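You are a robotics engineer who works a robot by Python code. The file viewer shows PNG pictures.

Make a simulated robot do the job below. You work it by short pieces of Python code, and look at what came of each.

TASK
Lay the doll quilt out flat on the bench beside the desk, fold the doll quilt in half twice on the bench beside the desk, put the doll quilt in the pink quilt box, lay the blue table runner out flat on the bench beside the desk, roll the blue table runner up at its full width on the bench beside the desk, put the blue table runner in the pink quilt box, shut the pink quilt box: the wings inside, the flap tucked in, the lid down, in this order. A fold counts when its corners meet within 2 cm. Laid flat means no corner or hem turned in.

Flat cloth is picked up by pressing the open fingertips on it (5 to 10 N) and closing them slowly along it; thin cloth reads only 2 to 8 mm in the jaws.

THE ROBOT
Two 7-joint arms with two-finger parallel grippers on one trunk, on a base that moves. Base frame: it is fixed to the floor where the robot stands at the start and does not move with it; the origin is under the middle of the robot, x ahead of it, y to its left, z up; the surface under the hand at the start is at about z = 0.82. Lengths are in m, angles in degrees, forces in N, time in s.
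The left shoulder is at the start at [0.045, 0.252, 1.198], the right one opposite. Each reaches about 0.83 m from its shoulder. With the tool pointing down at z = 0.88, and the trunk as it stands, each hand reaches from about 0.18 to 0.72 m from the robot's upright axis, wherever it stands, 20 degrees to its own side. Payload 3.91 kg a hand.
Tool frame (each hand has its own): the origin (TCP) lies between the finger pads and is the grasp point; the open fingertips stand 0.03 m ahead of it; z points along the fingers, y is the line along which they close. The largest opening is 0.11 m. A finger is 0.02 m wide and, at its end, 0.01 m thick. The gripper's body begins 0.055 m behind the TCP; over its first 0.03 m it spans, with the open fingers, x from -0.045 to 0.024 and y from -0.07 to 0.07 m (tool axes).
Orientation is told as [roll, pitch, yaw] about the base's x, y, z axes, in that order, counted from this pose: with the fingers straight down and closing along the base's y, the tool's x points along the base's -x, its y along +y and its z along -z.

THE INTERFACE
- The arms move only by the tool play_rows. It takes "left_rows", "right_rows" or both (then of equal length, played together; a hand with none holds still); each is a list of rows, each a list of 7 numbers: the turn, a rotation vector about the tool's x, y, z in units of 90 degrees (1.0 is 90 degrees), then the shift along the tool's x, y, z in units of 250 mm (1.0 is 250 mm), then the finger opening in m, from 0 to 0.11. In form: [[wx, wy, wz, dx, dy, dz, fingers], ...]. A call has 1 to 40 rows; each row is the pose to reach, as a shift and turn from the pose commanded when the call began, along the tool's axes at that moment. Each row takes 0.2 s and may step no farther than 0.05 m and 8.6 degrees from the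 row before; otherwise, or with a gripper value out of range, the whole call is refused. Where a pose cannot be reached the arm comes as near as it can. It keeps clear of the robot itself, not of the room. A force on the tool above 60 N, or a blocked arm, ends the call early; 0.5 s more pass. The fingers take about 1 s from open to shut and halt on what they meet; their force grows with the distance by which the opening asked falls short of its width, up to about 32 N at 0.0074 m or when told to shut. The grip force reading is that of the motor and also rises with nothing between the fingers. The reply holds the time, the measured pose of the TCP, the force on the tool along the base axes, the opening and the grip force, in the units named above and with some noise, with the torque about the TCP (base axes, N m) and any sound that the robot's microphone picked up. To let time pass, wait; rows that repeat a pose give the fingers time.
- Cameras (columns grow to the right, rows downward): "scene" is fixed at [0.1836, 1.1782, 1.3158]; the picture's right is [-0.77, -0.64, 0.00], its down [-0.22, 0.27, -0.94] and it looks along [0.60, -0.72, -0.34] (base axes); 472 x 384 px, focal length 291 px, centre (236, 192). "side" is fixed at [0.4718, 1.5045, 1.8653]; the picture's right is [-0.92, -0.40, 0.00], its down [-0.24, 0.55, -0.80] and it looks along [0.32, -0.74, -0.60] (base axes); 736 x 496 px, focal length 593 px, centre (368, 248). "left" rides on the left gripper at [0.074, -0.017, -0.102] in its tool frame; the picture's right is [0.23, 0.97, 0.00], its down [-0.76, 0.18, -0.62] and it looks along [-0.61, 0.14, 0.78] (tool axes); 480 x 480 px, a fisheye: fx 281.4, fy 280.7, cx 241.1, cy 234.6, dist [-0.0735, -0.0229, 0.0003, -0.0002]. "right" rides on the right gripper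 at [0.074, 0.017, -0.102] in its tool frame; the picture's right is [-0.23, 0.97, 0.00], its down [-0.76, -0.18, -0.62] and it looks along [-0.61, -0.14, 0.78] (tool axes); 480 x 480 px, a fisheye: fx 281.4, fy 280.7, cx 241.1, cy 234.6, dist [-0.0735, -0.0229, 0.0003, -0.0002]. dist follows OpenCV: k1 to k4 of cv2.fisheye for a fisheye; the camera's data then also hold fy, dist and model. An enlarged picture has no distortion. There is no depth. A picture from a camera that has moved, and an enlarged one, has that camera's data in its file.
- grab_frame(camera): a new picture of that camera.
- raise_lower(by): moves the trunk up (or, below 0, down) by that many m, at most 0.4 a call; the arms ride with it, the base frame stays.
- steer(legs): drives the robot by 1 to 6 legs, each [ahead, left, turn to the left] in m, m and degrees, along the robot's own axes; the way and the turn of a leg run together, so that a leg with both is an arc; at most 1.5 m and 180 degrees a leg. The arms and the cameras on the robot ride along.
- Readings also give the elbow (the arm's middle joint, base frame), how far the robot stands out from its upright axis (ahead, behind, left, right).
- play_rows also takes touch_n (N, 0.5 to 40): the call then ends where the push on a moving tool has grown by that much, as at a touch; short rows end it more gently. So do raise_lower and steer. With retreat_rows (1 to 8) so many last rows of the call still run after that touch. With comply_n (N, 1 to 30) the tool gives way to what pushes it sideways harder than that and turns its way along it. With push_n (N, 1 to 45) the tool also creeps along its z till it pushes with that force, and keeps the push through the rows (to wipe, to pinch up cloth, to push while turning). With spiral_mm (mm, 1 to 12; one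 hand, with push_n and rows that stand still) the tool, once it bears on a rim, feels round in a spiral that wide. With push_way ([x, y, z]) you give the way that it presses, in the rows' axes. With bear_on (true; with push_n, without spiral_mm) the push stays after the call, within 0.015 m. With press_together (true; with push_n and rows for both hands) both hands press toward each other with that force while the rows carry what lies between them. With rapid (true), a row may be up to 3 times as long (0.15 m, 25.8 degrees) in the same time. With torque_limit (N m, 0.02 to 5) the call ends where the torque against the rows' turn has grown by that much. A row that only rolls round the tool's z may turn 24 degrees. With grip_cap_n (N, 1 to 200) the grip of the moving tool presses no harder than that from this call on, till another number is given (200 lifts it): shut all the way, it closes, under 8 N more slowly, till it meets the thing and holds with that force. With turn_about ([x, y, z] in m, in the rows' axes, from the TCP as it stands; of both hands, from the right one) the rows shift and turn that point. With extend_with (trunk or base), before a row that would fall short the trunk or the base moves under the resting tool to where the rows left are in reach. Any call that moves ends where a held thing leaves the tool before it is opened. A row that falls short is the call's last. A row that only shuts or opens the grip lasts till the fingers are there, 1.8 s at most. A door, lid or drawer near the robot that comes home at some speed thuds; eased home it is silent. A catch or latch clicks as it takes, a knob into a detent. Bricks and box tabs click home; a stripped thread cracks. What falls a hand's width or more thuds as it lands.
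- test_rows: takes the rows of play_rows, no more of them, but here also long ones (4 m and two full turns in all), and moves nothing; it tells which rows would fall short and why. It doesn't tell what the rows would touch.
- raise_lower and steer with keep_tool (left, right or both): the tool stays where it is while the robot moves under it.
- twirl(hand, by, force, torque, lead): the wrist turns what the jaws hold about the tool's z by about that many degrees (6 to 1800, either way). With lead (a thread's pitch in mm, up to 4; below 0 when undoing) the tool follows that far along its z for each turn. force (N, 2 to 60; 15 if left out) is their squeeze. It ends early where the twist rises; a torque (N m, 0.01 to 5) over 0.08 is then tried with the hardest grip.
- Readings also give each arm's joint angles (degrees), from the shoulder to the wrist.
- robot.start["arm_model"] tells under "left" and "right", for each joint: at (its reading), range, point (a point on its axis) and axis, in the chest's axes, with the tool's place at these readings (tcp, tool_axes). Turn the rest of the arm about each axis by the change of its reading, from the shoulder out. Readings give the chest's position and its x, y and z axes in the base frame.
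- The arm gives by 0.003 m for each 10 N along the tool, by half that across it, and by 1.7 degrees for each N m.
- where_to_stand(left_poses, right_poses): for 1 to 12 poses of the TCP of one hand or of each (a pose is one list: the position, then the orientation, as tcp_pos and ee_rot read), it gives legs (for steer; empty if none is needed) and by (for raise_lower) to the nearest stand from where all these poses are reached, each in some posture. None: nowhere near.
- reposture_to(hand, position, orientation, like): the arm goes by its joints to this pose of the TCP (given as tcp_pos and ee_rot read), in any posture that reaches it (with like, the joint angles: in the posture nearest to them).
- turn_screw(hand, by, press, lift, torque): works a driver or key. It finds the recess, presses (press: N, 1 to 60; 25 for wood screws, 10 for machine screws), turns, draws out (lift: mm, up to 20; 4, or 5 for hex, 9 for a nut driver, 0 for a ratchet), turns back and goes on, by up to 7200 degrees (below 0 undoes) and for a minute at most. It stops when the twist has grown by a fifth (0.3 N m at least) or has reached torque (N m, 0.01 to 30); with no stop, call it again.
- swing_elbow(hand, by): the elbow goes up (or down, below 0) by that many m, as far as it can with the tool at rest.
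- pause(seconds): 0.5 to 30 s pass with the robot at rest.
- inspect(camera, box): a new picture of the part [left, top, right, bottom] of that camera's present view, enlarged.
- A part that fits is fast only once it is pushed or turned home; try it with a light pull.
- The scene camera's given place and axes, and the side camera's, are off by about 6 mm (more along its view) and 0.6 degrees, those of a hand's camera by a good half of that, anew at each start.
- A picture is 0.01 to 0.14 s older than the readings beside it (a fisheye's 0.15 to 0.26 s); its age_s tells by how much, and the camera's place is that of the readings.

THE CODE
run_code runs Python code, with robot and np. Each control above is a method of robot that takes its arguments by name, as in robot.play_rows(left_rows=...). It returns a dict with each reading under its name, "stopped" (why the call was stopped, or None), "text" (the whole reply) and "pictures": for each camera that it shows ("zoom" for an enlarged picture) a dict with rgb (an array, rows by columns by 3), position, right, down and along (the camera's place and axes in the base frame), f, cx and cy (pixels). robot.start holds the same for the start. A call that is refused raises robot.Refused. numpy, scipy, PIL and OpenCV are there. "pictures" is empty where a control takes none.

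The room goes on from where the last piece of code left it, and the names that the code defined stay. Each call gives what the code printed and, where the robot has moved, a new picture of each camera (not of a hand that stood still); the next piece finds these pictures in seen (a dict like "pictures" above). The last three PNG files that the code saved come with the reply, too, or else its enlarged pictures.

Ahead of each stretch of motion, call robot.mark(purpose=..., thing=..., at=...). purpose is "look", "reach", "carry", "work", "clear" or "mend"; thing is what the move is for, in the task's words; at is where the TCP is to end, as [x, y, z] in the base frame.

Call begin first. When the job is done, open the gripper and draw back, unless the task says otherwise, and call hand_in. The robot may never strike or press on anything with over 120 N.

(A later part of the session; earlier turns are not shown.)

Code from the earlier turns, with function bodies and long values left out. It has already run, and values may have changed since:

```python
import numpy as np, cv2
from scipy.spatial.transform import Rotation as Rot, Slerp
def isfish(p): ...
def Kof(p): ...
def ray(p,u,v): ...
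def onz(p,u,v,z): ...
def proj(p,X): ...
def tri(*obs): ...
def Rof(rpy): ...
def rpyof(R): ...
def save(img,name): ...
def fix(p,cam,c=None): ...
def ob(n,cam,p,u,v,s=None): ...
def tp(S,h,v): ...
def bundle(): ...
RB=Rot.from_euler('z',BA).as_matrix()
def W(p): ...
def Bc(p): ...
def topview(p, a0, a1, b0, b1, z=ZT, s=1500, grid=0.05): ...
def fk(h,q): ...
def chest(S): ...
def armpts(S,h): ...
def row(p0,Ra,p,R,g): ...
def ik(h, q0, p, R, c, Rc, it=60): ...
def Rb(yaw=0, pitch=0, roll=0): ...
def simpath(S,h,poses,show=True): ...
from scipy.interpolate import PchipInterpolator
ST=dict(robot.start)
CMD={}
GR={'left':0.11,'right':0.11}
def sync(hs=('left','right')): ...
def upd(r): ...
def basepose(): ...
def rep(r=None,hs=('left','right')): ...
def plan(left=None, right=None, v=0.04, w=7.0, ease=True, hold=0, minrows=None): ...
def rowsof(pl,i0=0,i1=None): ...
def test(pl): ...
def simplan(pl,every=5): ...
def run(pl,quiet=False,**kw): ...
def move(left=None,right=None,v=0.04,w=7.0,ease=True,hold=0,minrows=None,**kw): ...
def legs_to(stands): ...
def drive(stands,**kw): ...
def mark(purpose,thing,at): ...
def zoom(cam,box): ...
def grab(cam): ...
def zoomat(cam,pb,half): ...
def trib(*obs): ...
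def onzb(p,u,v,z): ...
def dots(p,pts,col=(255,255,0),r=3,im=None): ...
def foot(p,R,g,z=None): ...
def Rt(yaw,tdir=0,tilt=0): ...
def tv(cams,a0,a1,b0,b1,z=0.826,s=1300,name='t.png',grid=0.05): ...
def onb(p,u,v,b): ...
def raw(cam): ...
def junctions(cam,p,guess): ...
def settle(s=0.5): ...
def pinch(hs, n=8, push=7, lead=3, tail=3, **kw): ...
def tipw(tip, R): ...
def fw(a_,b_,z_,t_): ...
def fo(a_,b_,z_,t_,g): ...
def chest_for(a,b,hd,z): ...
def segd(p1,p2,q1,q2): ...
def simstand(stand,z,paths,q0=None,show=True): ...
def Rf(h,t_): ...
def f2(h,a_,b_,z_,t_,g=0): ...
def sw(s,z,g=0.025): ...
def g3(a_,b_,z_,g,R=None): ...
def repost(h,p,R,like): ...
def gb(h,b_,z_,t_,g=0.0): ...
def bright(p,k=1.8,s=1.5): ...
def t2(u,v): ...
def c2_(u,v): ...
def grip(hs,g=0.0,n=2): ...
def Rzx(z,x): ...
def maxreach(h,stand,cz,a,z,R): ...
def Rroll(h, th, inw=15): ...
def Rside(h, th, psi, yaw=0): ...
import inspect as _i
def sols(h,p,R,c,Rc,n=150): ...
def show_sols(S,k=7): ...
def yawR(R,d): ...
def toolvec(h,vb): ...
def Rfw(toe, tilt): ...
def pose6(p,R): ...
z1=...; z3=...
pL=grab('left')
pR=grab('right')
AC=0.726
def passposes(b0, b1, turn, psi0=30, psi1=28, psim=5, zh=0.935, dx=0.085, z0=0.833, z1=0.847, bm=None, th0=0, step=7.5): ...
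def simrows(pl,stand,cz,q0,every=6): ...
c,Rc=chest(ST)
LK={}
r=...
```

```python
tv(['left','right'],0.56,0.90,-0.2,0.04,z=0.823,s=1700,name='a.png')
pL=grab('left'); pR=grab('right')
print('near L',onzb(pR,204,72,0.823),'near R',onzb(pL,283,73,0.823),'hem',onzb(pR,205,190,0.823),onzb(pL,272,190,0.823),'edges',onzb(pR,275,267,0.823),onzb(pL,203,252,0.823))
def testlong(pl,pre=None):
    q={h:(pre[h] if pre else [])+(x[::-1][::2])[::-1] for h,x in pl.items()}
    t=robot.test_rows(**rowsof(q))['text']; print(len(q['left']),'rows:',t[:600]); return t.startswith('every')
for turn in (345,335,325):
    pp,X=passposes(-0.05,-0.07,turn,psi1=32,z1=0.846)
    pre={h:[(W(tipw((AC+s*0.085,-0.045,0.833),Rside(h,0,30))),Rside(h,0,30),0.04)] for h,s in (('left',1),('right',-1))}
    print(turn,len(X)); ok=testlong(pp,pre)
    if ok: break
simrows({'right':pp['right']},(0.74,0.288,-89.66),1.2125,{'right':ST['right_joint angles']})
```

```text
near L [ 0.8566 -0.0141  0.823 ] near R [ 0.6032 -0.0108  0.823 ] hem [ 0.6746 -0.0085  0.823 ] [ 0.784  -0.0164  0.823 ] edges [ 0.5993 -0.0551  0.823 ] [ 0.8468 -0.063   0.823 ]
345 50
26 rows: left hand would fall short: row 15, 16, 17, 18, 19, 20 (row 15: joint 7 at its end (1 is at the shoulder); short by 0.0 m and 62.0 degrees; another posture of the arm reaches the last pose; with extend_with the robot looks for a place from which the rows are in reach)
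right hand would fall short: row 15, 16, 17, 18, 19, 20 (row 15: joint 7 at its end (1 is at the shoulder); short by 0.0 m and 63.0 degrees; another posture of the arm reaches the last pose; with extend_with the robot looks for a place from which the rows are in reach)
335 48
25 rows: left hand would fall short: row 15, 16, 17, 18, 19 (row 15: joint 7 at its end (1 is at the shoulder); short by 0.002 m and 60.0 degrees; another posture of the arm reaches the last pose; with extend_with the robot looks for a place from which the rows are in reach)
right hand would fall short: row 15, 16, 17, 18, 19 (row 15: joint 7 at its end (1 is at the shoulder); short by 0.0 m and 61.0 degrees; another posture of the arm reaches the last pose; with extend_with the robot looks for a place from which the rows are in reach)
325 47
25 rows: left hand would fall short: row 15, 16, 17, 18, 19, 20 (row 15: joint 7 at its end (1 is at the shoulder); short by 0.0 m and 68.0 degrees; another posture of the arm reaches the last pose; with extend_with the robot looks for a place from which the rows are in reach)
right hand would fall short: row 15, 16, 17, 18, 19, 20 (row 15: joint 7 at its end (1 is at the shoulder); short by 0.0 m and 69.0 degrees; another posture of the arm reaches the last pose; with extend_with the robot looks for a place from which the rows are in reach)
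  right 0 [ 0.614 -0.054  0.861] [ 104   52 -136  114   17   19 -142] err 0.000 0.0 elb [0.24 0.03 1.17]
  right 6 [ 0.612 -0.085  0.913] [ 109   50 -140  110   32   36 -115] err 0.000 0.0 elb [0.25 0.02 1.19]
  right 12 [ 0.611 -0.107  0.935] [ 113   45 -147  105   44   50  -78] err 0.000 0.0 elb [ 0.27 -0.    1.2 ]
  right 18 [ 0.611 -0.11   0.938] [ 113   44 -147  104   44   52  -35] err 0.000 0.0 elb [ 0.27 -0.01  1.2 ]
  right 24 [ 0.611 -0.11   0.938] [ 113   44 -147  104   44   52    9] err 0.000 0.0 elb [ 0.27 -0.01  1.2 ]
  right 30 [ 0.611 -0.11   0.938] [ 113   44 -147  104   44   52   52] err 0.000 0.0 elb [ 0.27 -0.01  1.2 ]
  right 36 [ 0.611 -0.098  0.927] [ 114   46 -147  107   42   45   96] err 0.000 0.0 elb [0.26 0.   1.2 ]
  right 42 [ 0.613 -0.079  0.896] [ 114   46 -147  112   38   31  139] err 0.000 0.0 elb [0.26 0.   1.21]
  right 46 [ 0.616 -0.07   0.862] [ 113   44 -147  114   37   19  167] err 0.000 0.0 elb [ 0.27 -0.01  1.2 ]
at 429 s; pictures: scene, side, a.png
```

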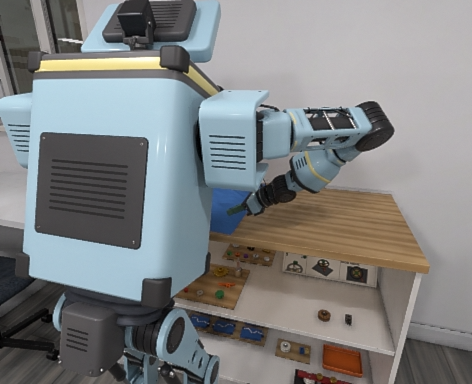

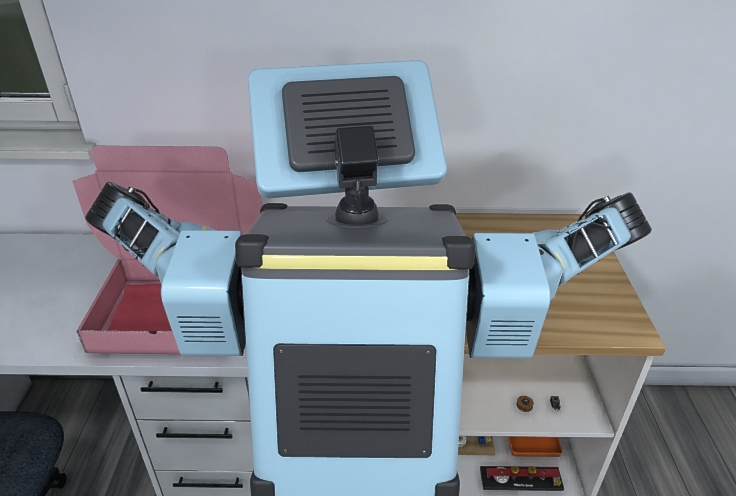

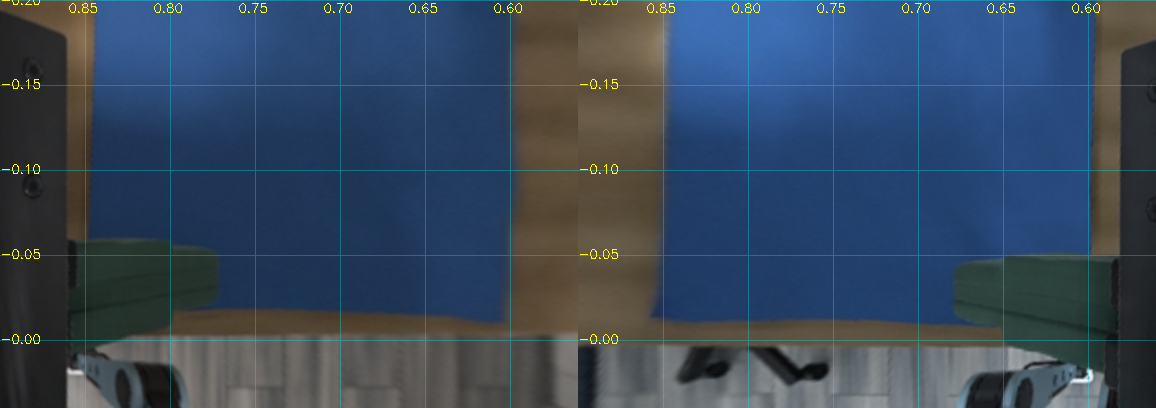

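```python
def unwrap_rows(rows):
    out=[]; prev=np.zeros(3)
    for r_ in rows:
        w=np.array(r_[:3],float); n=np.linalg.norm(w)
        if n>1e-6:
            w=min([w,w-4*w/n,w+4*w/n],key=lambda u:np.linalg.norm(u-prev))
        prev=w; out.append([float(x) for x in w]+list(r_[3:]))
    return out
def testlong(pl,pre=None,k=2):
    q={h:(pre[h] if pre else [])+(x[::-1][::k])[::-1] for h,x in pl.items()}
    rr={k_:unwrap_rows(v) for k_,v in rowsof(q).items()}
    t=robot.test_rows(**rr)['text']; print(len(next(iter(q.values()))),'rows:',t[:500]); return t.startswith('every')
AC=0.724
for turn in (345,335,325,315):
    pp,X=passposes(-0.05,-0.07,turn,psi1=32,z1=0.846)
    pre={h:[(W(tipw((AC+s*0.085,-0.045,0.833),Rside(h,0,30))),Rside(h,0,30),0.04)] for h,s in (('left',1),('right',-1))}
    print(turn,len(X)); ok=testlong(pp,pre)
    if ok: break
```

```text
345 50
26 rows: right hand would fall short: row 26 (row 26: joint 3, 7 at its end (1 is at the shoulder); short by 0.011 m and 44.0 degrees; another posture of the arm reaches the last pose; with extend_with the robot looks for a place from which the rows are in reach)
335 48
25 rows: every row is in reach
at 429 s; pictures: scene, side
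```

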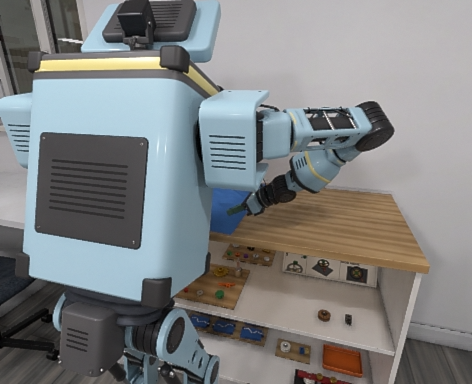

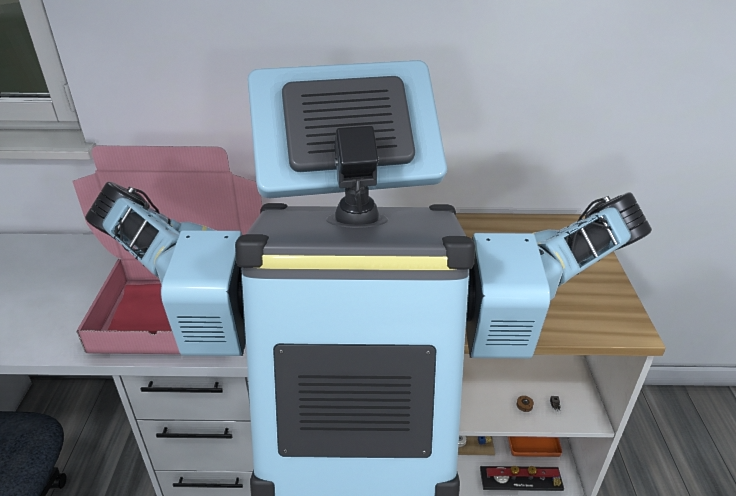

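```python
DX=0.084
tips={'left':np.array([AC+DX,-0.046,0.837]),'right':np.array([AC-DX,-0.042,0.837])}
RS={h:Rside(h,0,30) for h in tips}
mark('reach','blue table runner (near hem, to roll it up)',tipw(tips['left'],RS['left']))
pl=plan(**{h:[(tipw(tips[h]+[0,0,0.018],RS[h]),RS[h],0.042),(tipw(tips[h],RS[h]),RS[h],0.042)] for h in tips},v=0.014,minrows=[3,1])
if test(pl):
    r=run(pl,quiet=True); rep(r)
    mark('work','blue table runner (roll up)',tipw(tips['left']+[0,-0.012,0],RS['left']))
    pq={}
    for h in tips:
        p0=Bc(CMD[h][0]); d=np.array([0,-0.056-tips[h][1],0])
        pq[h]=[(W(p0),RS[h],0.042)]*4+[(W(p0+d*k/9),RS[h],0.042*(1-k/9)) for k in range(1,10)]+[(W(p0+d),RS[h],0.0)]*2
    r=run(pq,push_n=7,push_way=toolvec('right',(0,0,-1)))
```

```text
7 rows: every row is in reach
  >> left joints allow a turn about the tool's z of [100.0, -350.0]
  >> right joints allow a turn about the tool's z of [340.0, -100.0]
  >> stops so far 1
t 430.3 base [  0.74    0.288 -89.658] chest [0.7908, 0.8133, 1.212] out [0.402, 0.28, 0.56, 0.584]
  left p [ 0.8322 -0.0462  0.8494] z [-0.87  0.01 -0.5 ] y [0.01 1.   0.  ] F [0.7 0.4 0.2] w 0.0419 gf 0.1 elb [1.22 0.01 1.15] q [ 100   48 -131  116   15   10 -142]
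  right p [ 0.6151 -0.0428  0.8513] z [ 0.87  0.   -0.5 ] y [-0.   -1.   -0.01] F [ 0.4 -0.8  0.1] w 0.042 gf 0.1 elb [0.24 0.03 1.16] q [ 103   53 -135  117   11   15 -140]
  >> left joints allow a turn about the tool's z of [100.0, -350.0]
  >> right joints allow a turn about the tool's z of [330.0, -90.0]
  >> stops so far 1
t 433.5 base [  0.74    0.288 -89.658] chest [0.7899, 0.8153, 1.2107] out [0.407, 0.28, 0.558, 0.578]
  left p [ 0.833  -0.0545  0.8448] z [-0.87  0.   -0.49] y [ 0.  1. -0.] F [0.3 2.6 6.4] w 0.0035 gf 3.0 elb [1.22 0.01 1.14] q [  98   47 -130  114   15   12 -142]
  right p [ 0.6154 -0.0541  0.8441] z [ 0.87  0.01 -0.49] y [ 0.01 -1.   -0.  ] F [0.6 1.1 7.1] w 0.0027 gf 4.3 elb [0.25 0.02 1.15] q [ 101   51 -134  113   10   18 -139]
   (15 rows, wall 10s)
at 434 s; pictures: scene, right, left, side
```

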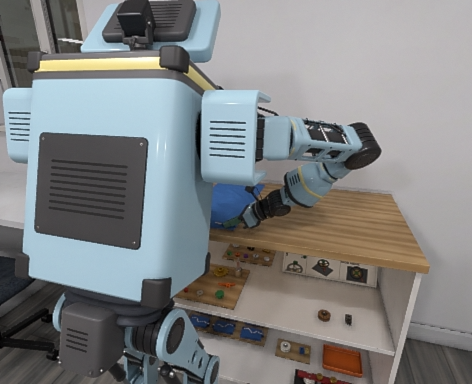

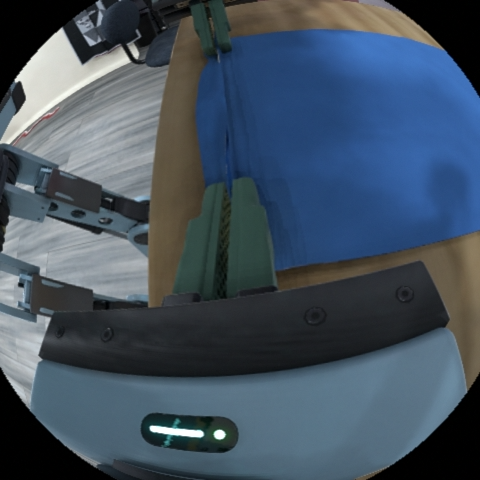

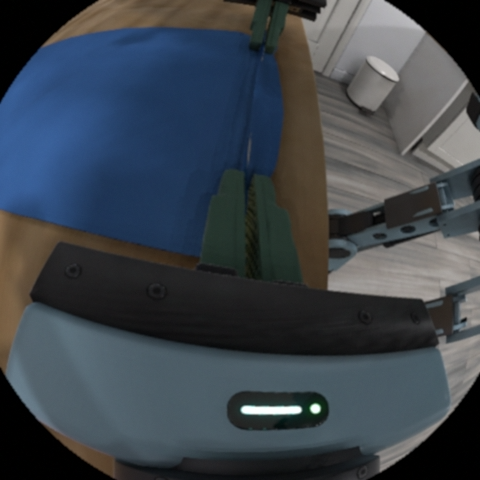

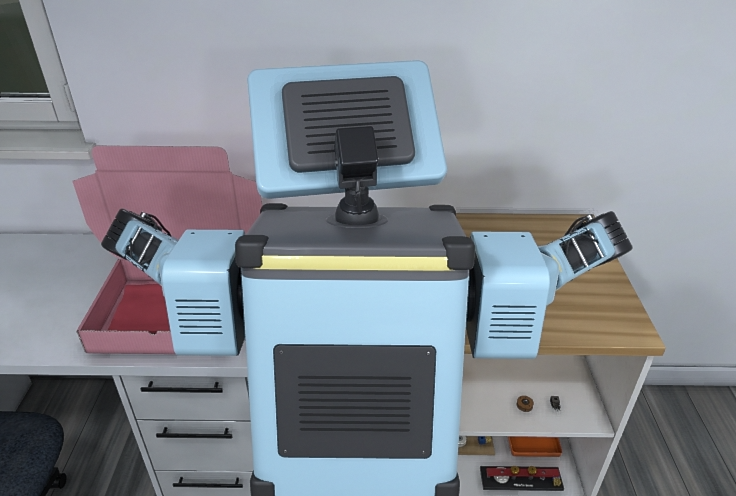

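```python
pp,X=passposes(-0.055,-0.07,335,psi1=32,z0=0.831,z1=0.846,dx=DX,bm=-0.105)
k=int(np.argmin(abs(X[:,3]-168)))+1; print(len(X),k,X[k-1])
P1_={h:pp[h][:k] for h in pp}; P2_={h:pp[h][k:] for h in pp}
mark('work','blue table runner (roll up)',Bc(pp['left'][-1][0]))
if test(P1_): r=run(P1_)
```

```text
48 25 [ -0.105    0.935    5.     170.7016]
25 rows: every row is in reach
  >> left joints allow a turn about the tool's z of [270.0, -160.0]
  >> right joints allow a turn about the tool's z of [160.0, -270.0]
  >> stops so far 1
t 439.0 base [  0.74    0.288 -89.658] chest [0.7905, 0.8139, 1.2116] out [0.452, 0.28, 0.565, 0.587]
  left p [ 0.8381 -0.1053  0.9347] z [-0.99 -0.   -0.1 ] y [-0.01 -0.99  0.16] F [-0.9 -0.3  0.3] w 0.0022 gf 32.2 elb [1.23 0.01 1.16] q [ 101   48 -127  106   31   39   20]
  right p [ 0.6096 -0.1063  0.9348] z [ 0.99 -0.01 -0.1 ] y [-0.01  0.99 -0.16] F [ 1.3  0.4 -0.7] w 0.0027 gf 4.1 elb [0.24 0.03 1.16] q [ 101   54 -127  106   25   43   24]
   (25 rows, wall 24s)
at 439 s; pictures: scene, right, left, side
```

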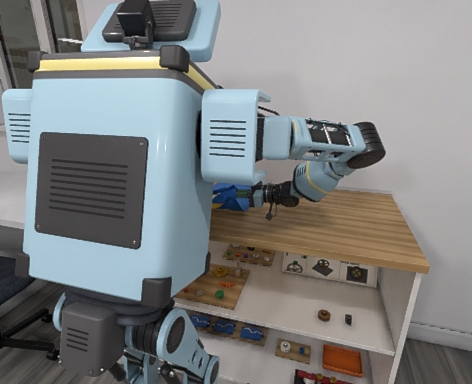

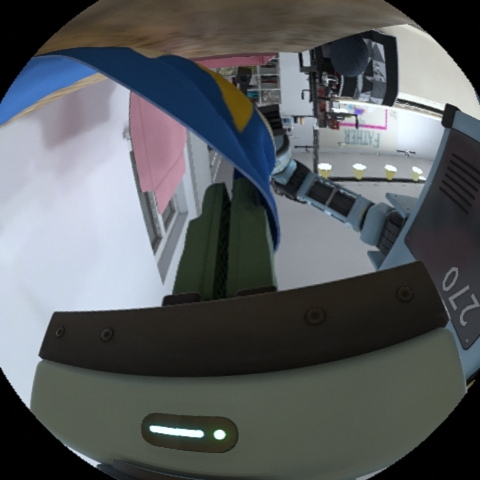

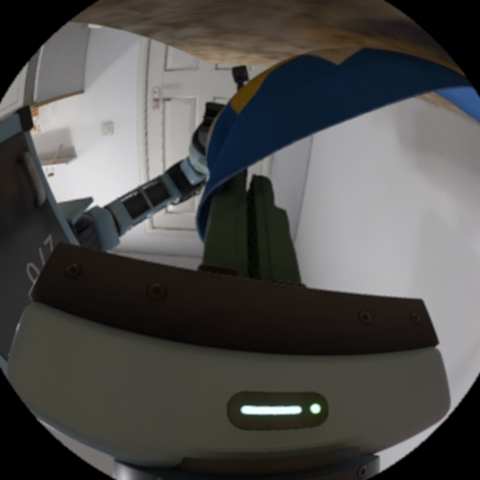

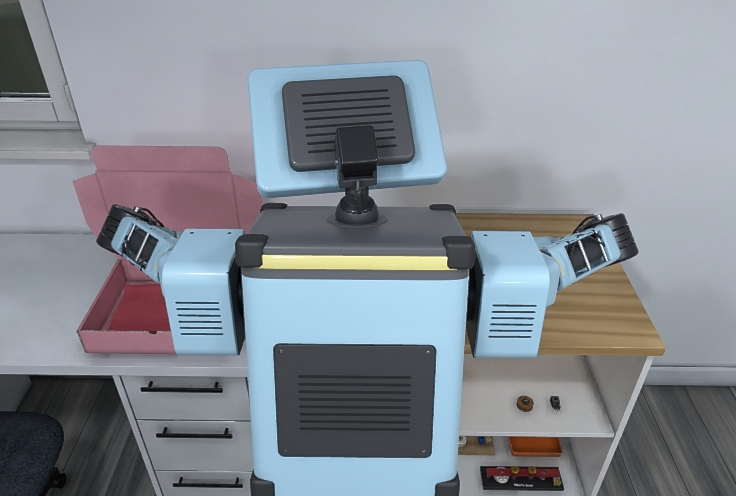

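```python
z2=zoom('scene',[205,170,285,235]); save(cv2.resize(z2['rgb'],None,fx=2,fy=2),'a.png')
test(P2_)
```

```text
23 rows: right hand would fall short: row 23 (row 23: joint 3, 7 at its end (1 is at the shoulder); short by 0.004 m and 4.0 degrees; another posture of the arm reaches the last pose; with extend_with the robot looks for a place from which the rows are in reach)
at 439 s; pictures: scene, side, a.png
```

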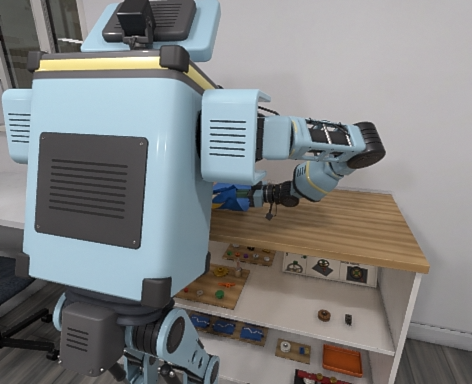

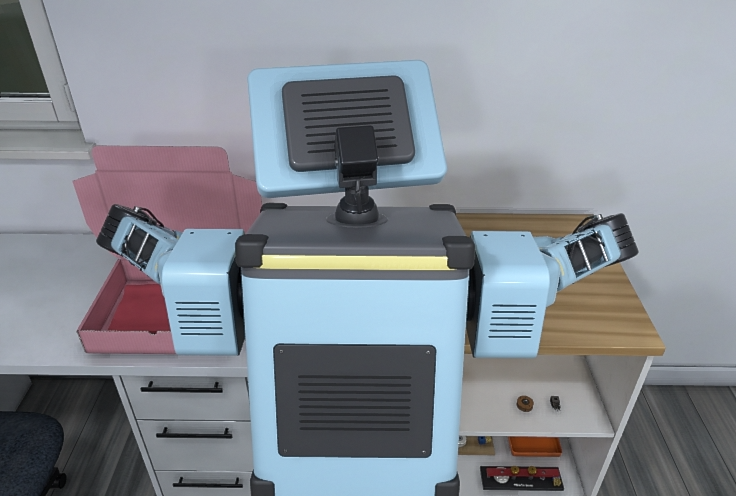

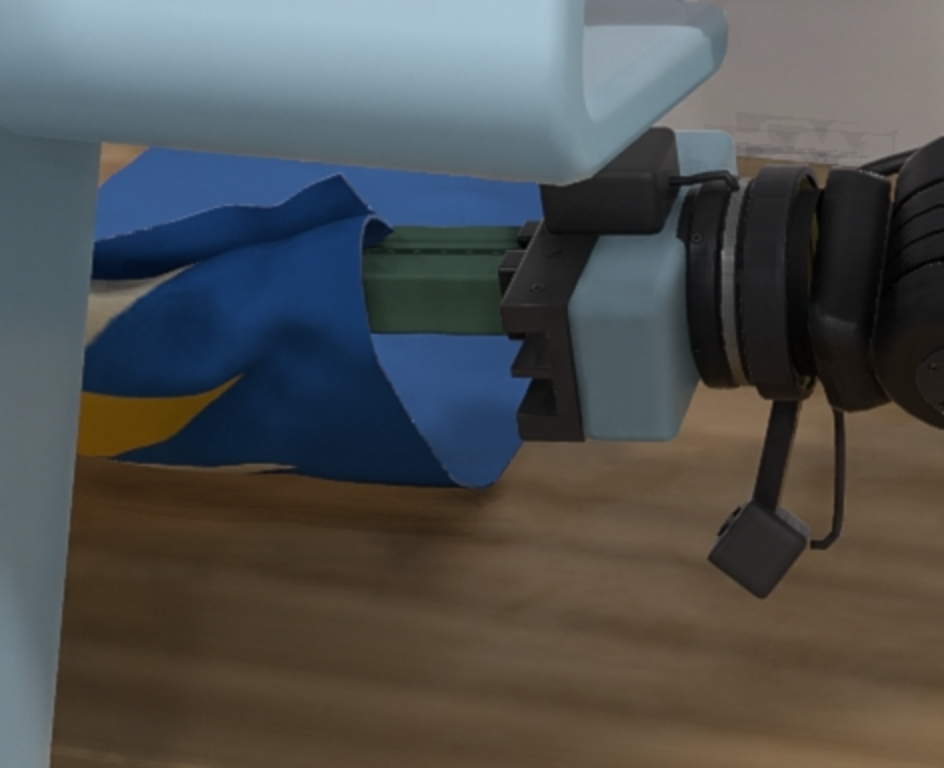

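```python
def secondhalf(th_now,turn,**kw):
    pp,X=passposes(turn=turn,**kw); k=int(np.searchsorted(X[:,3],th_now+3.0))
    if X[k,3]-th_now>8.3:
        R={h:Rside(h,(th_now+X[k,3])/2,X[k,2]) for h in pp}
        return {h:[(pp[h][k][0],R[h],0.0)]+pp[h][k:] for h in pp}
    return {h:pp[h][k:] for h in pp}
for turn in (330,325):
    P2_=secondhalf(170.7,turn,b0=-0.055,b1=-0.07,psi1=32,z0=0.831,z1=0.846,dx=DX,bm=-0.105)
    if test(P2_): r=run(P2_); break
z2=zoom('scene',[205,185,275,245]); save(cv2.resize(z2['rgb'],None,fx=2,fy=2),'a.png')
```

```text
23 rows: every row is in reach
  >> left joints allow a turn about the tool's z of [360.0, -10.0]
  >> right joints allow a turn about the tool's z of [0.0, -360.0]
  >> stops so far 1
t 444.0 base [  0.74    0.288 -89.658] chest [0.7905, 0.8137, 1.2116] out [0.42, 0.28, 0.527, 0.554]
  left p [ 0.8333 -0.0712  0.8595] z [-0.84  0.   -0.54] y [ 0.27  0.86 -0.42] F [-2.3 -0.8  0.8] w 0.0022 gf 32.4 elb [ 1.19 -0.02  1.2 ] q [ 112   39 -143  114   47   15  165]
  right p [ 0.6145 -0.0724  0.8592] z [ 0.84 -0.01 -0.54] y [ 0.26 -0.87  0.42] F [ 0.   0.1 -0.5] w 0.0027 gf 4.1 elb [ 0.27 -0.01  1.2 ] q [ 113   45 -146  114   36   18  174]
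   (23 rows, wall 26s)
at 444 s; pictures: scene, right, left, side, a.png
```

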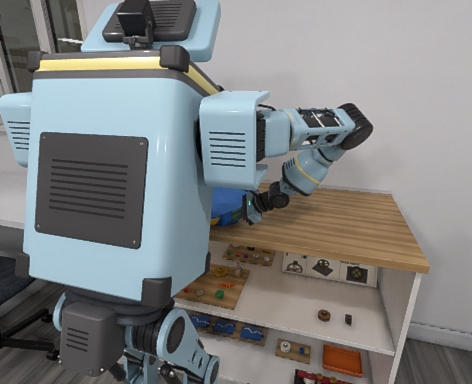

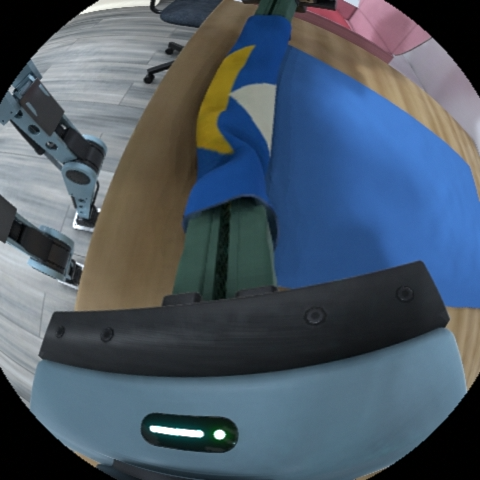

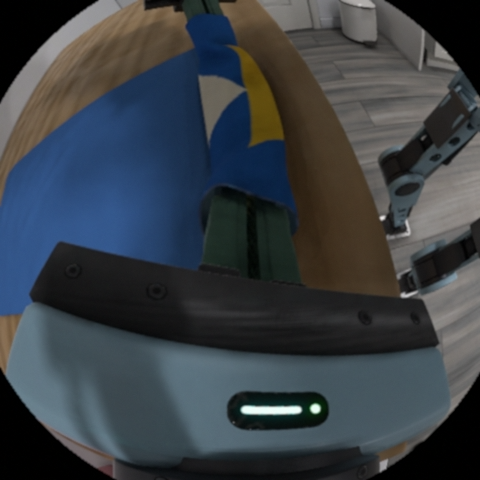

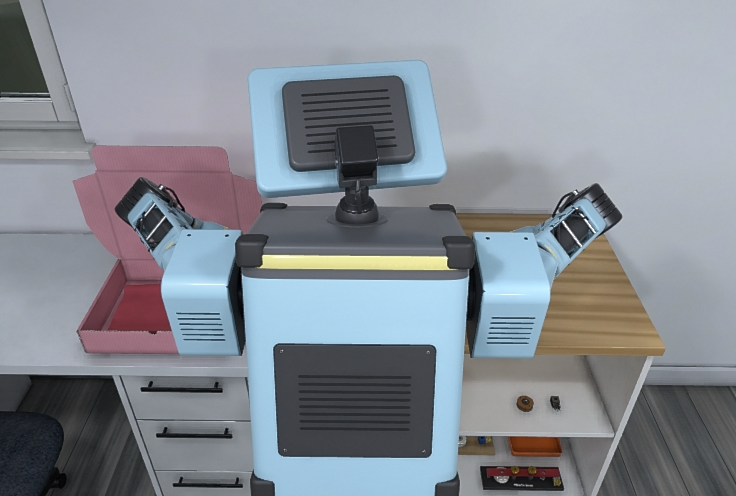

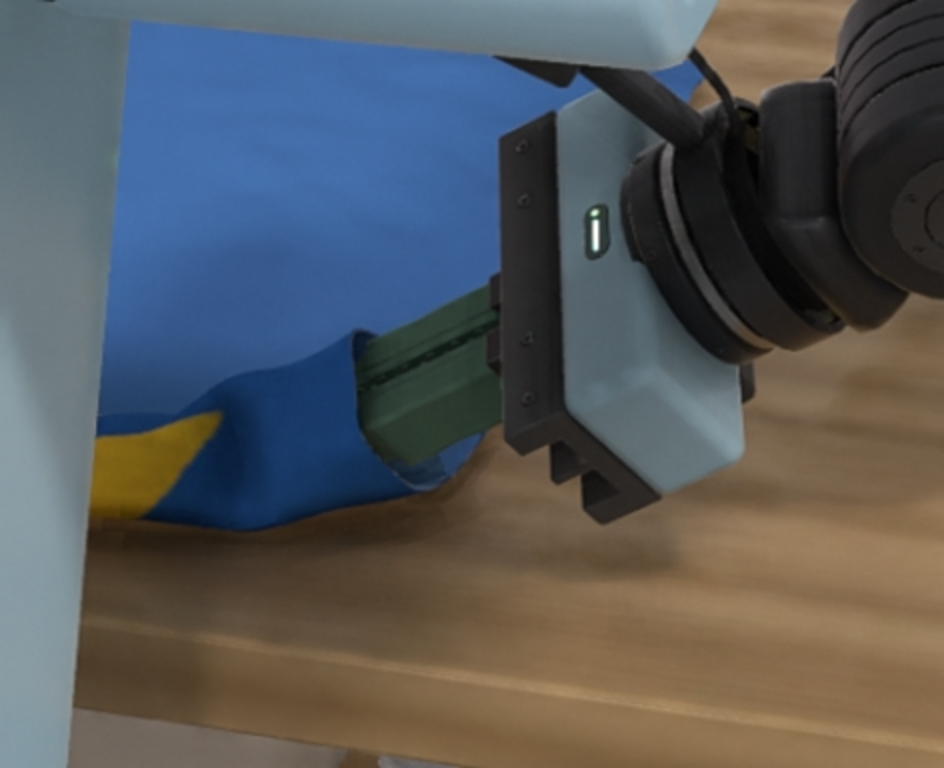

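```python
def cur_tip(h): return Bc(CMD[h][0]+CMD[h][1][:,2]*0.03)
def spin(deg,g=None,step=22.5,**kw):
    # pure roll about each tool's z; deg>0 = rolling sense
    n=int(np.ceil(abs(deg)/step)); pq={}
    for h,s in (('left',-1),('right',1)):
        p,R=CMD[h]; g0=GR[h]; g1=g0 if g is None else g
        pq[h]=[(p,R@Rot.from_euler('z',s*deg*k/n,degrees=True).as_matrix(),g0+(g1-g0)*k/n) for k in range(1,n+1)]
    return run(pq,**kw)
def withdraw(g,out=0.056,up=0.024):
    P={h:Bc(CMD[h][0]) for h in CMD}
    pl=plan(**{h:[(P[h],None,g),(P[h]+[s*(out-0.010),0,0.0],None,g),(P[h]+[s*(out+0.006),0,up],None,g)] for h,s in (('left',1),('right',-1))},v=[0.01,0.008,0.014],minrows=[3,1,1],ease=False)
    return pl
mark('clear','blue table runner (new grip for the next turn)',Bc(CMD['left'][0])+[0.06,0,0.024])
pl=withdraw(0.008)
if test(pl):
    r=run(pl)
    pL=grab('left'); pR=grab('right'); save(np.hstack([pL['rgb'],pR['rgb']]),'a.png')
    r=spin(-150,g=0.03)
```

```text
11 rows: left hand would fall short: row 9, 10, 11 (row 9: joint 3, 7 at its end (1 is at the shoulder); short by 0.008 m and 0.0 degrees; another posture of the arm reaches the last pose; with extend_with the robot looks for a place from which the rows are in reach)
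right hand would fall short: row 5, 6, 7, 8, 9, 10, 11 (row 5: joint 3, 7 at its end (1 is at the shoulder); short by 0.006 m and 0.0 degrees; another posture of the arm reaches the last pose; with extend_with the robot looks for a place fro
at 444 s; pictures: scene, side
```

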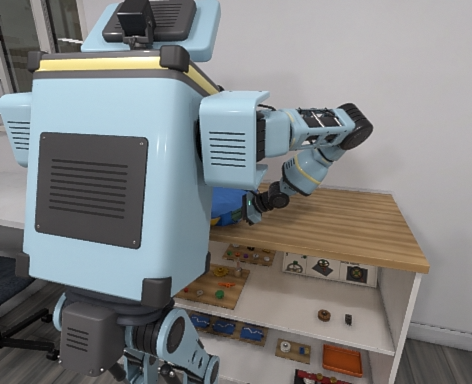

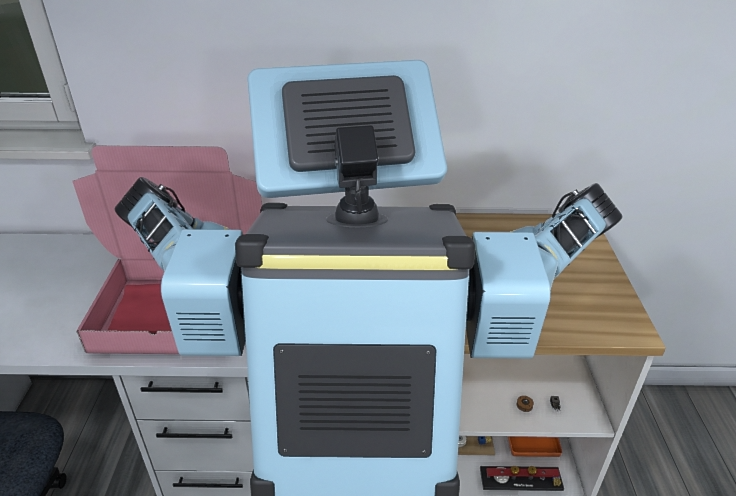

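```python
def withdraw(g,th,psi,toe=8,back=6,out=0.056,up=0.024):
    T={h:cur_tip(h) for h in CMD}; d={}
    for h,s in (('left',1),('right',-1)):
        R0_=Rside(h,th-1,psi); R1=Rside(h,th-back,psi,toe); R2=Rside(h,th-back-14,psi,toe)
        d[h]=[(tipw(T[h],R0_),R0_,g),(tipw(T[h]+[s*(out-0.010),0,0],R1),R1,g),(tipw(T[h]+[s*(out+0.006),0,up],R2),R2,g)]
    return plan(**d,v=[0.01,0.008,0.014],minrows=[3,1,1],ease=False)
for toe,back in ((5,4),(8,6),(10,10),(10,16)):
    pl=withdraw(0.008,330,32,toe,back)
    if test(pl): break
print(toe,back)
r=run(pl)
pL=grab('left'); pR=grab('right'); z2=zoom('scene',[205,185,275,245]); save(cv2.resize(z2['rgb'],None,fx=2,fy=2),'a.png')
```

```text
11 rows: right hand would fall short: row 10, 11 (row 10: joint 3, 7 at its end (1 is at the shoulder); short by 0.008 m and 3.0 degrees; another posture of the arm reaches the last pose; with extend_with the robot looks for a place from which the rows are in reach)
11 rows: every row is in reach
8 6
  >> left joints allow a turn about the tool's z of [360.0, -20.0]
  >> right joints allow a turn about the tool's z of [0.0, -360.0]
  >> stops so far 1
t 446.7 base [  0.74    0.288 -89.658] chest [0.7904, 0.814, 1.2118] out [0.404, 0.28, 0.591, 0.614]
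  left p [ 0.8945 -0.0663  0.8847] z [-0.83 -0.12 -0.54] y [ 0.32  0.69 -0.65] F [-0.  -0.1 -0.2] w 0.0073 gf 0.0 elb [1.25 0.03 1.21] q [ 116   54 -145  121   38   12  152]
  right p [ 0.5529 -0.0685  0.8855] z [ 0.83 -0.12 -0.54] y [ 0.32 -0.69  0.65] F [-1.4  1.   0.5] w 0.0086 gf 0.1 elb [0.21 0.06 1.2 ] q [ 117   61 -146  119   14   16  172]
   (11 rows, wall 13s)
at 447 s; pictures: scene, right, left, side, a.png
```

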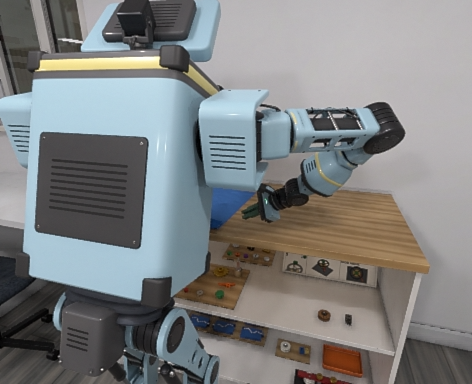

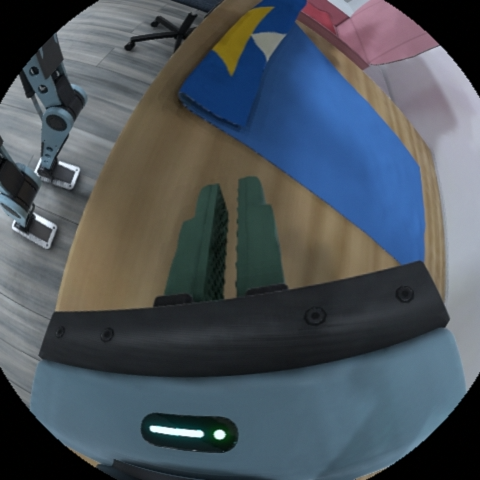

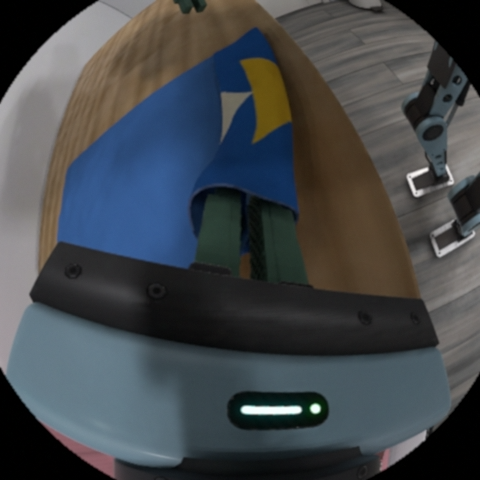

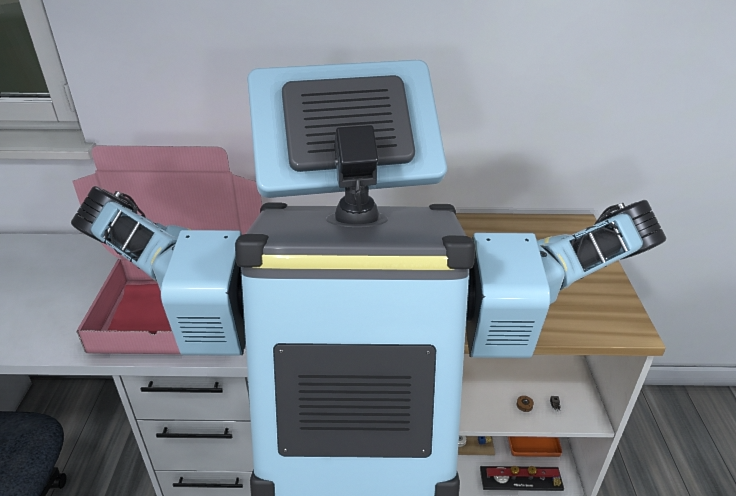

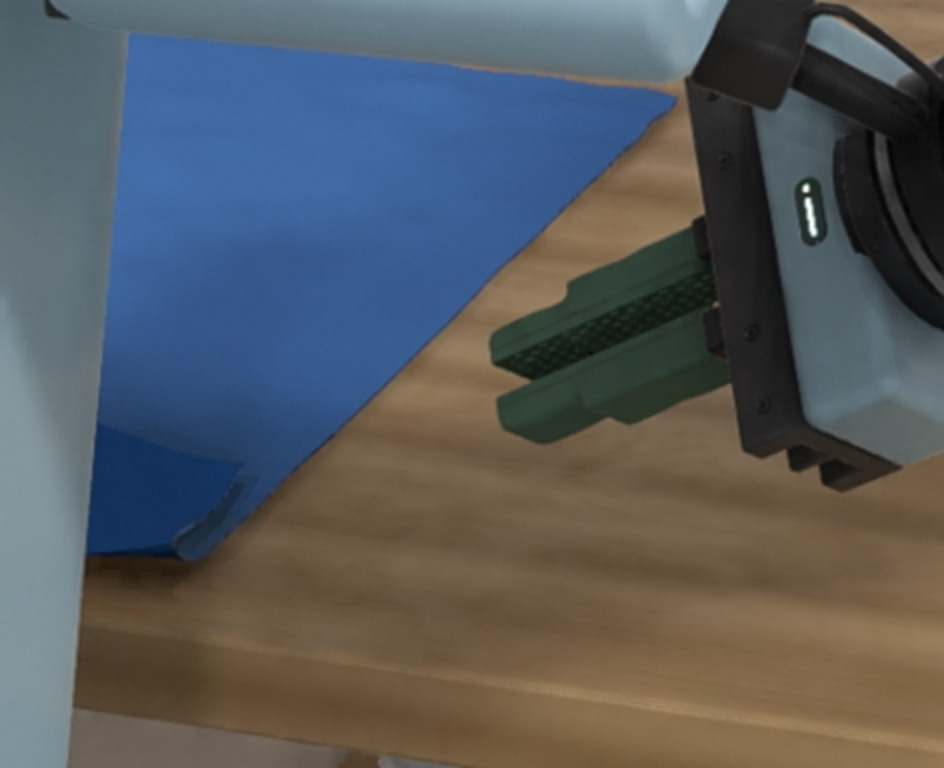

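```python
tv(['left','right'],0.52,0.98,-0.55,0.03,z=0.826,s=1300,name='a.png')
def spin(deg,g=None,step=22.5,hs=('left','right'),**kw):
    n=int(np.ceil(abs(deg)/step)); pq={}
    for h in hs:
        s=-1 if h=='left' else 1
        p,R=CMD[h]; g0=GR[h]; g1=g0 if g is None else g
        pq[h]=[(p,R@Rot.from_euler('z',s*deg*k/n,degrees=True).as_matrix(),g0+(g1-g0)*k/n) for k in range(1,n+1)]
    return run(pq,**kw)
r=spin(-135,g=0.04,hs=('right',))
z3=zoomat('right',(0.66,-0.065,0.832),0.05); save(cv2.resize(bright(z3),None,fx=1.2,fy=1.2),'b.png')
```

```text
>> right joints allow a turn about the tool's z of [130.0, -280.0]
  >> stops so far 1
t 448.4 base [  0.74    0.288 -89.658] chest [0.7904, 0.814, 1.2119] out [0.403, 0.28, 0.591, 0.628]
  right p [ 0.5536 -0.0685  0.8859] z [ 0.83 -0.12 -0.54] y [ 0.1   0.99 -0.08] F [ 1.1  0.2 -0.1] w 0.0399 gf 0.1 elb [0.19 0.11 1.16] q [  96   69 -119  120  -36   18   82]
   (6 rows, wall 6s)
at 448 s; pictures: scene, right, side, a.png, b.png
```

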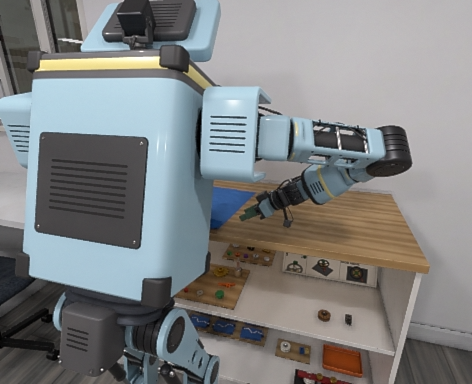

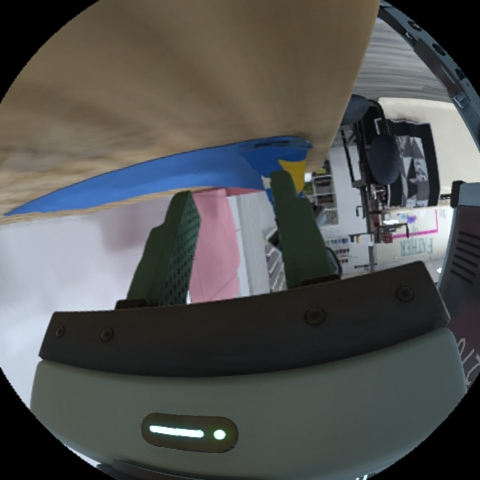

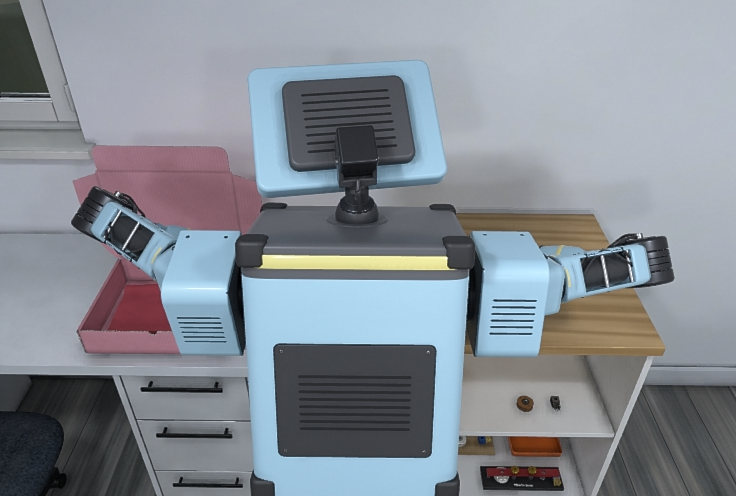

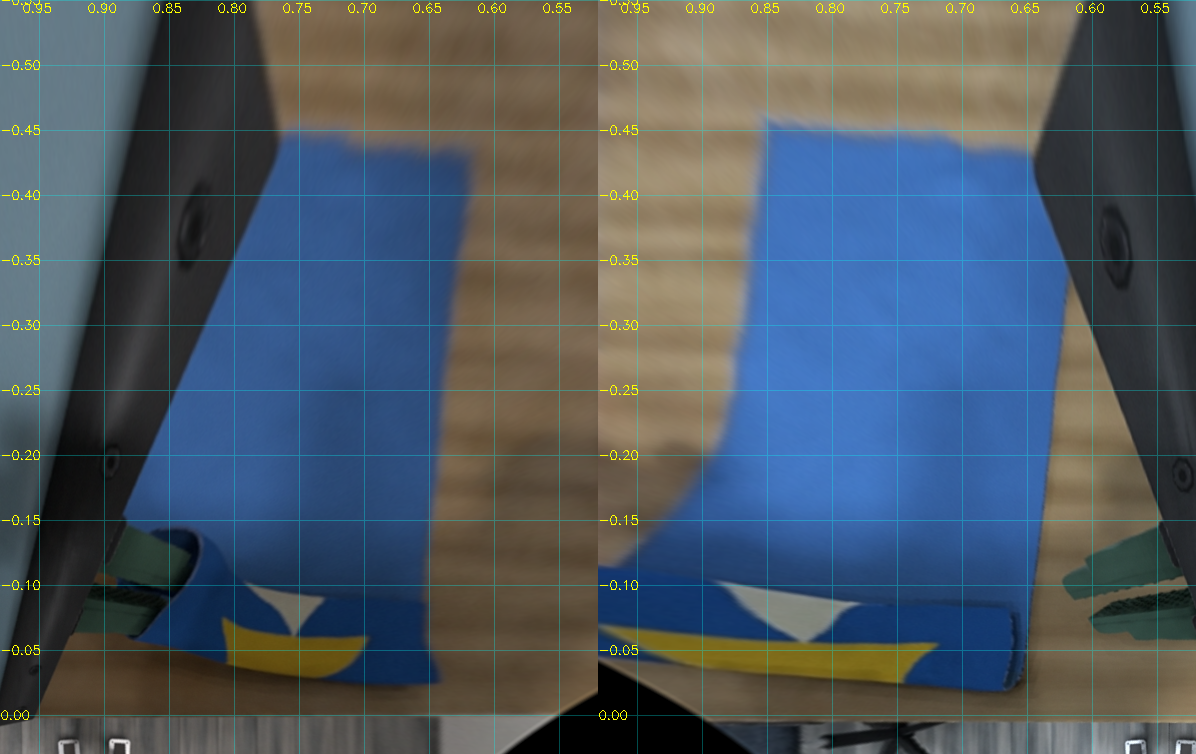

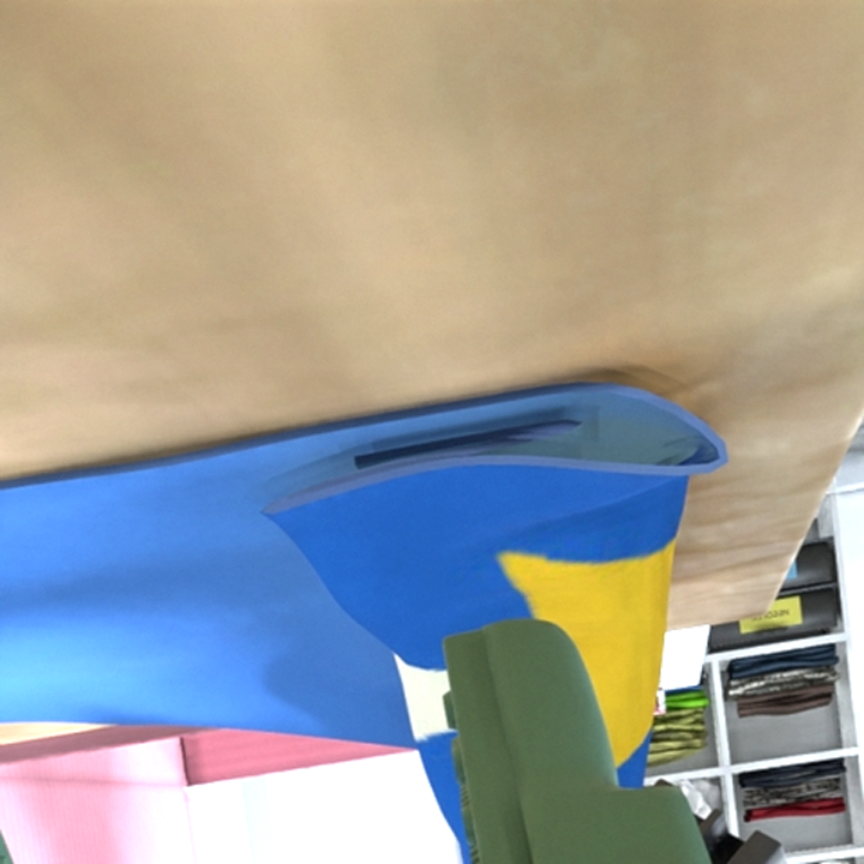

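```python
mark('reach','blue table runner (right end of the roll)',(0.657,-0.054,0.845))
r=spin(-157,g=0.07,hs=('right',),quiet=True)
RG=Rside('right',0,30,5); tip=np.array([0.686,-0.0555,0.837])
pl=plan(right=[(tipw(tip+[-0.022,0.002,0.02],RG),RG,0.079),(tipw(tip,RG),RG,0.079)],v=[0.022,0.012])
if test(pl): r=run(pl)
z3=zoom('right',[100,60,380,300]); save(cv2.resize(z3['rgb'],None,fx=1.6,fy=1.6),'b.png')
```

```text
9 rows: every row is in reach
  >> right joints allow a turn about the tool's z of [360.0, -120.0]
  >> stops so far 1
t 452.7 base [  0.74    0.288 -89.658] chest [0.7906, 0.8137, 1.2113] out [0.403, 0.28, 0.591, 0.572]
  right p [ 0.6579 -0.0557  0.8486] z [ 0.86 -0.08 -0.51] y [-0.1 -1.  -0. ] F [-0.3 -0.2  0.2] w 0.0787 gf 0.1 elb [0.24 0.08 1.06] q [ 70  55 -94 117 -82  17 -53]
   (9 rows, wall 8s)
at 453 s; pictures: scene, right, side, b.png
```

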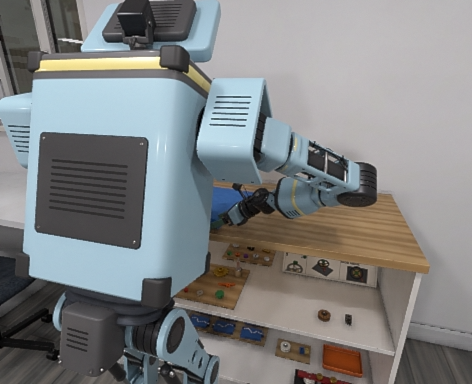

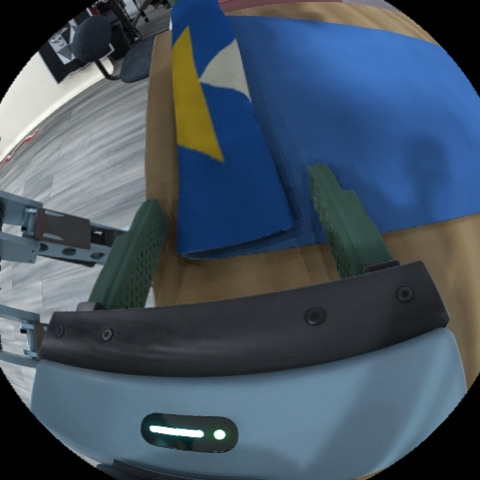

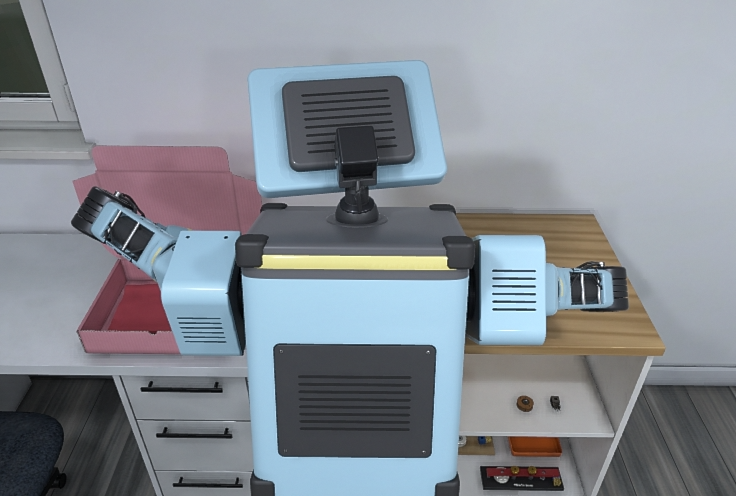

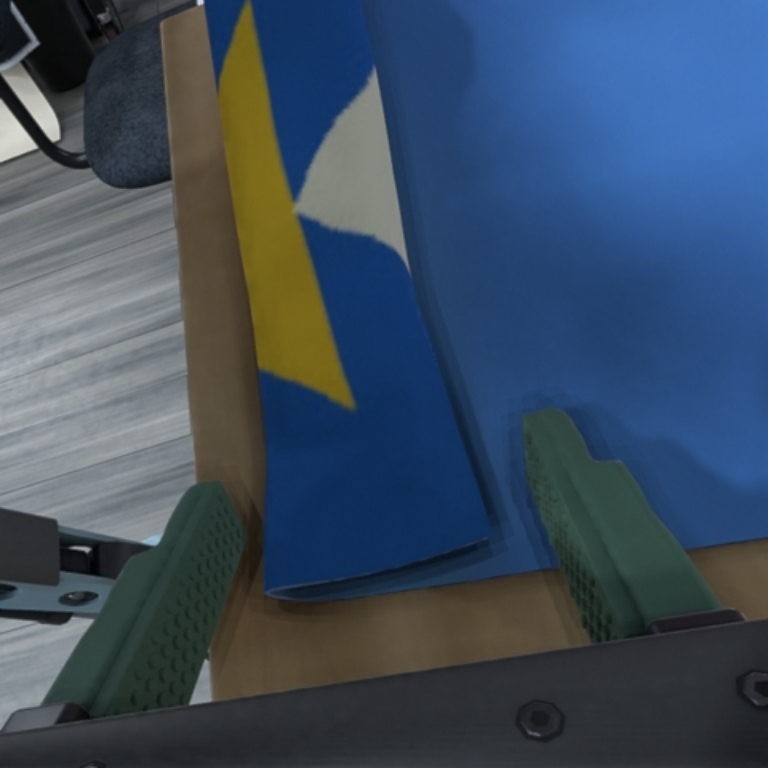

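```python
def gather(hs,g0,shift,n=12,push=4,gend=0.0):
    pq={}
    for h in hs:
        p0=Bc(CMD[h][0]); R=CMD[h][1]; y=(RB.T@R)[:,1]; y=-y*np.sign(y[1]); d=y*shift
        pq[h]=[(W(p0),R,g0)]*3+[(W(p0+d*k/n),R,g0+(gend-g0)*k/n) for k in range(1,n+1)]+[(W(p0+d),R,gend)]*2
    w_=np.array(toolvec(hs[0],(0,0,-1))); w_[1]=0
    return run(pq,push_n=push,push_way=[float(x) for x in w_])
mark('work','blue table runner (roll up)',(0.655,-0.088,0.845))
r=gather(['right'],0.079,0.033)
z3=zoom('right',[100,20,380,300]); save(cv2.resize(z3['rgb'],None,fx=1.6,fy=1.6),'b.png')
z1=zoom('left',[150,0,350,250]); save(cv2.resize(z1['rgb'],None,fx=1.6,fy=1.6),'a.png')
```

```text
>> right joints allow a turn about the tool's z of [360.0, -110.0]
  >> stops so far 1
t 456.3 base [  0.74    0.288 -89.658] chest [0.7905, 0.814, 1.2112] out [0.427, 0.28, 0.591, 0.563]
  right p [ 0.6562 -0.0887  0.8458] z [ 0.86 -0.08 -0.51] y [-0.09 -1.    0.  ] F [-0.   2.2  3.5] w 0.0083 gf 10.9 elb [0.24 0.07 1.05] q [ 68  52 -88 111 -73  22 -61]
   (17 rows, wall 17s)
at 456 s; pictures: scene, right, side, b.png, a.png
```

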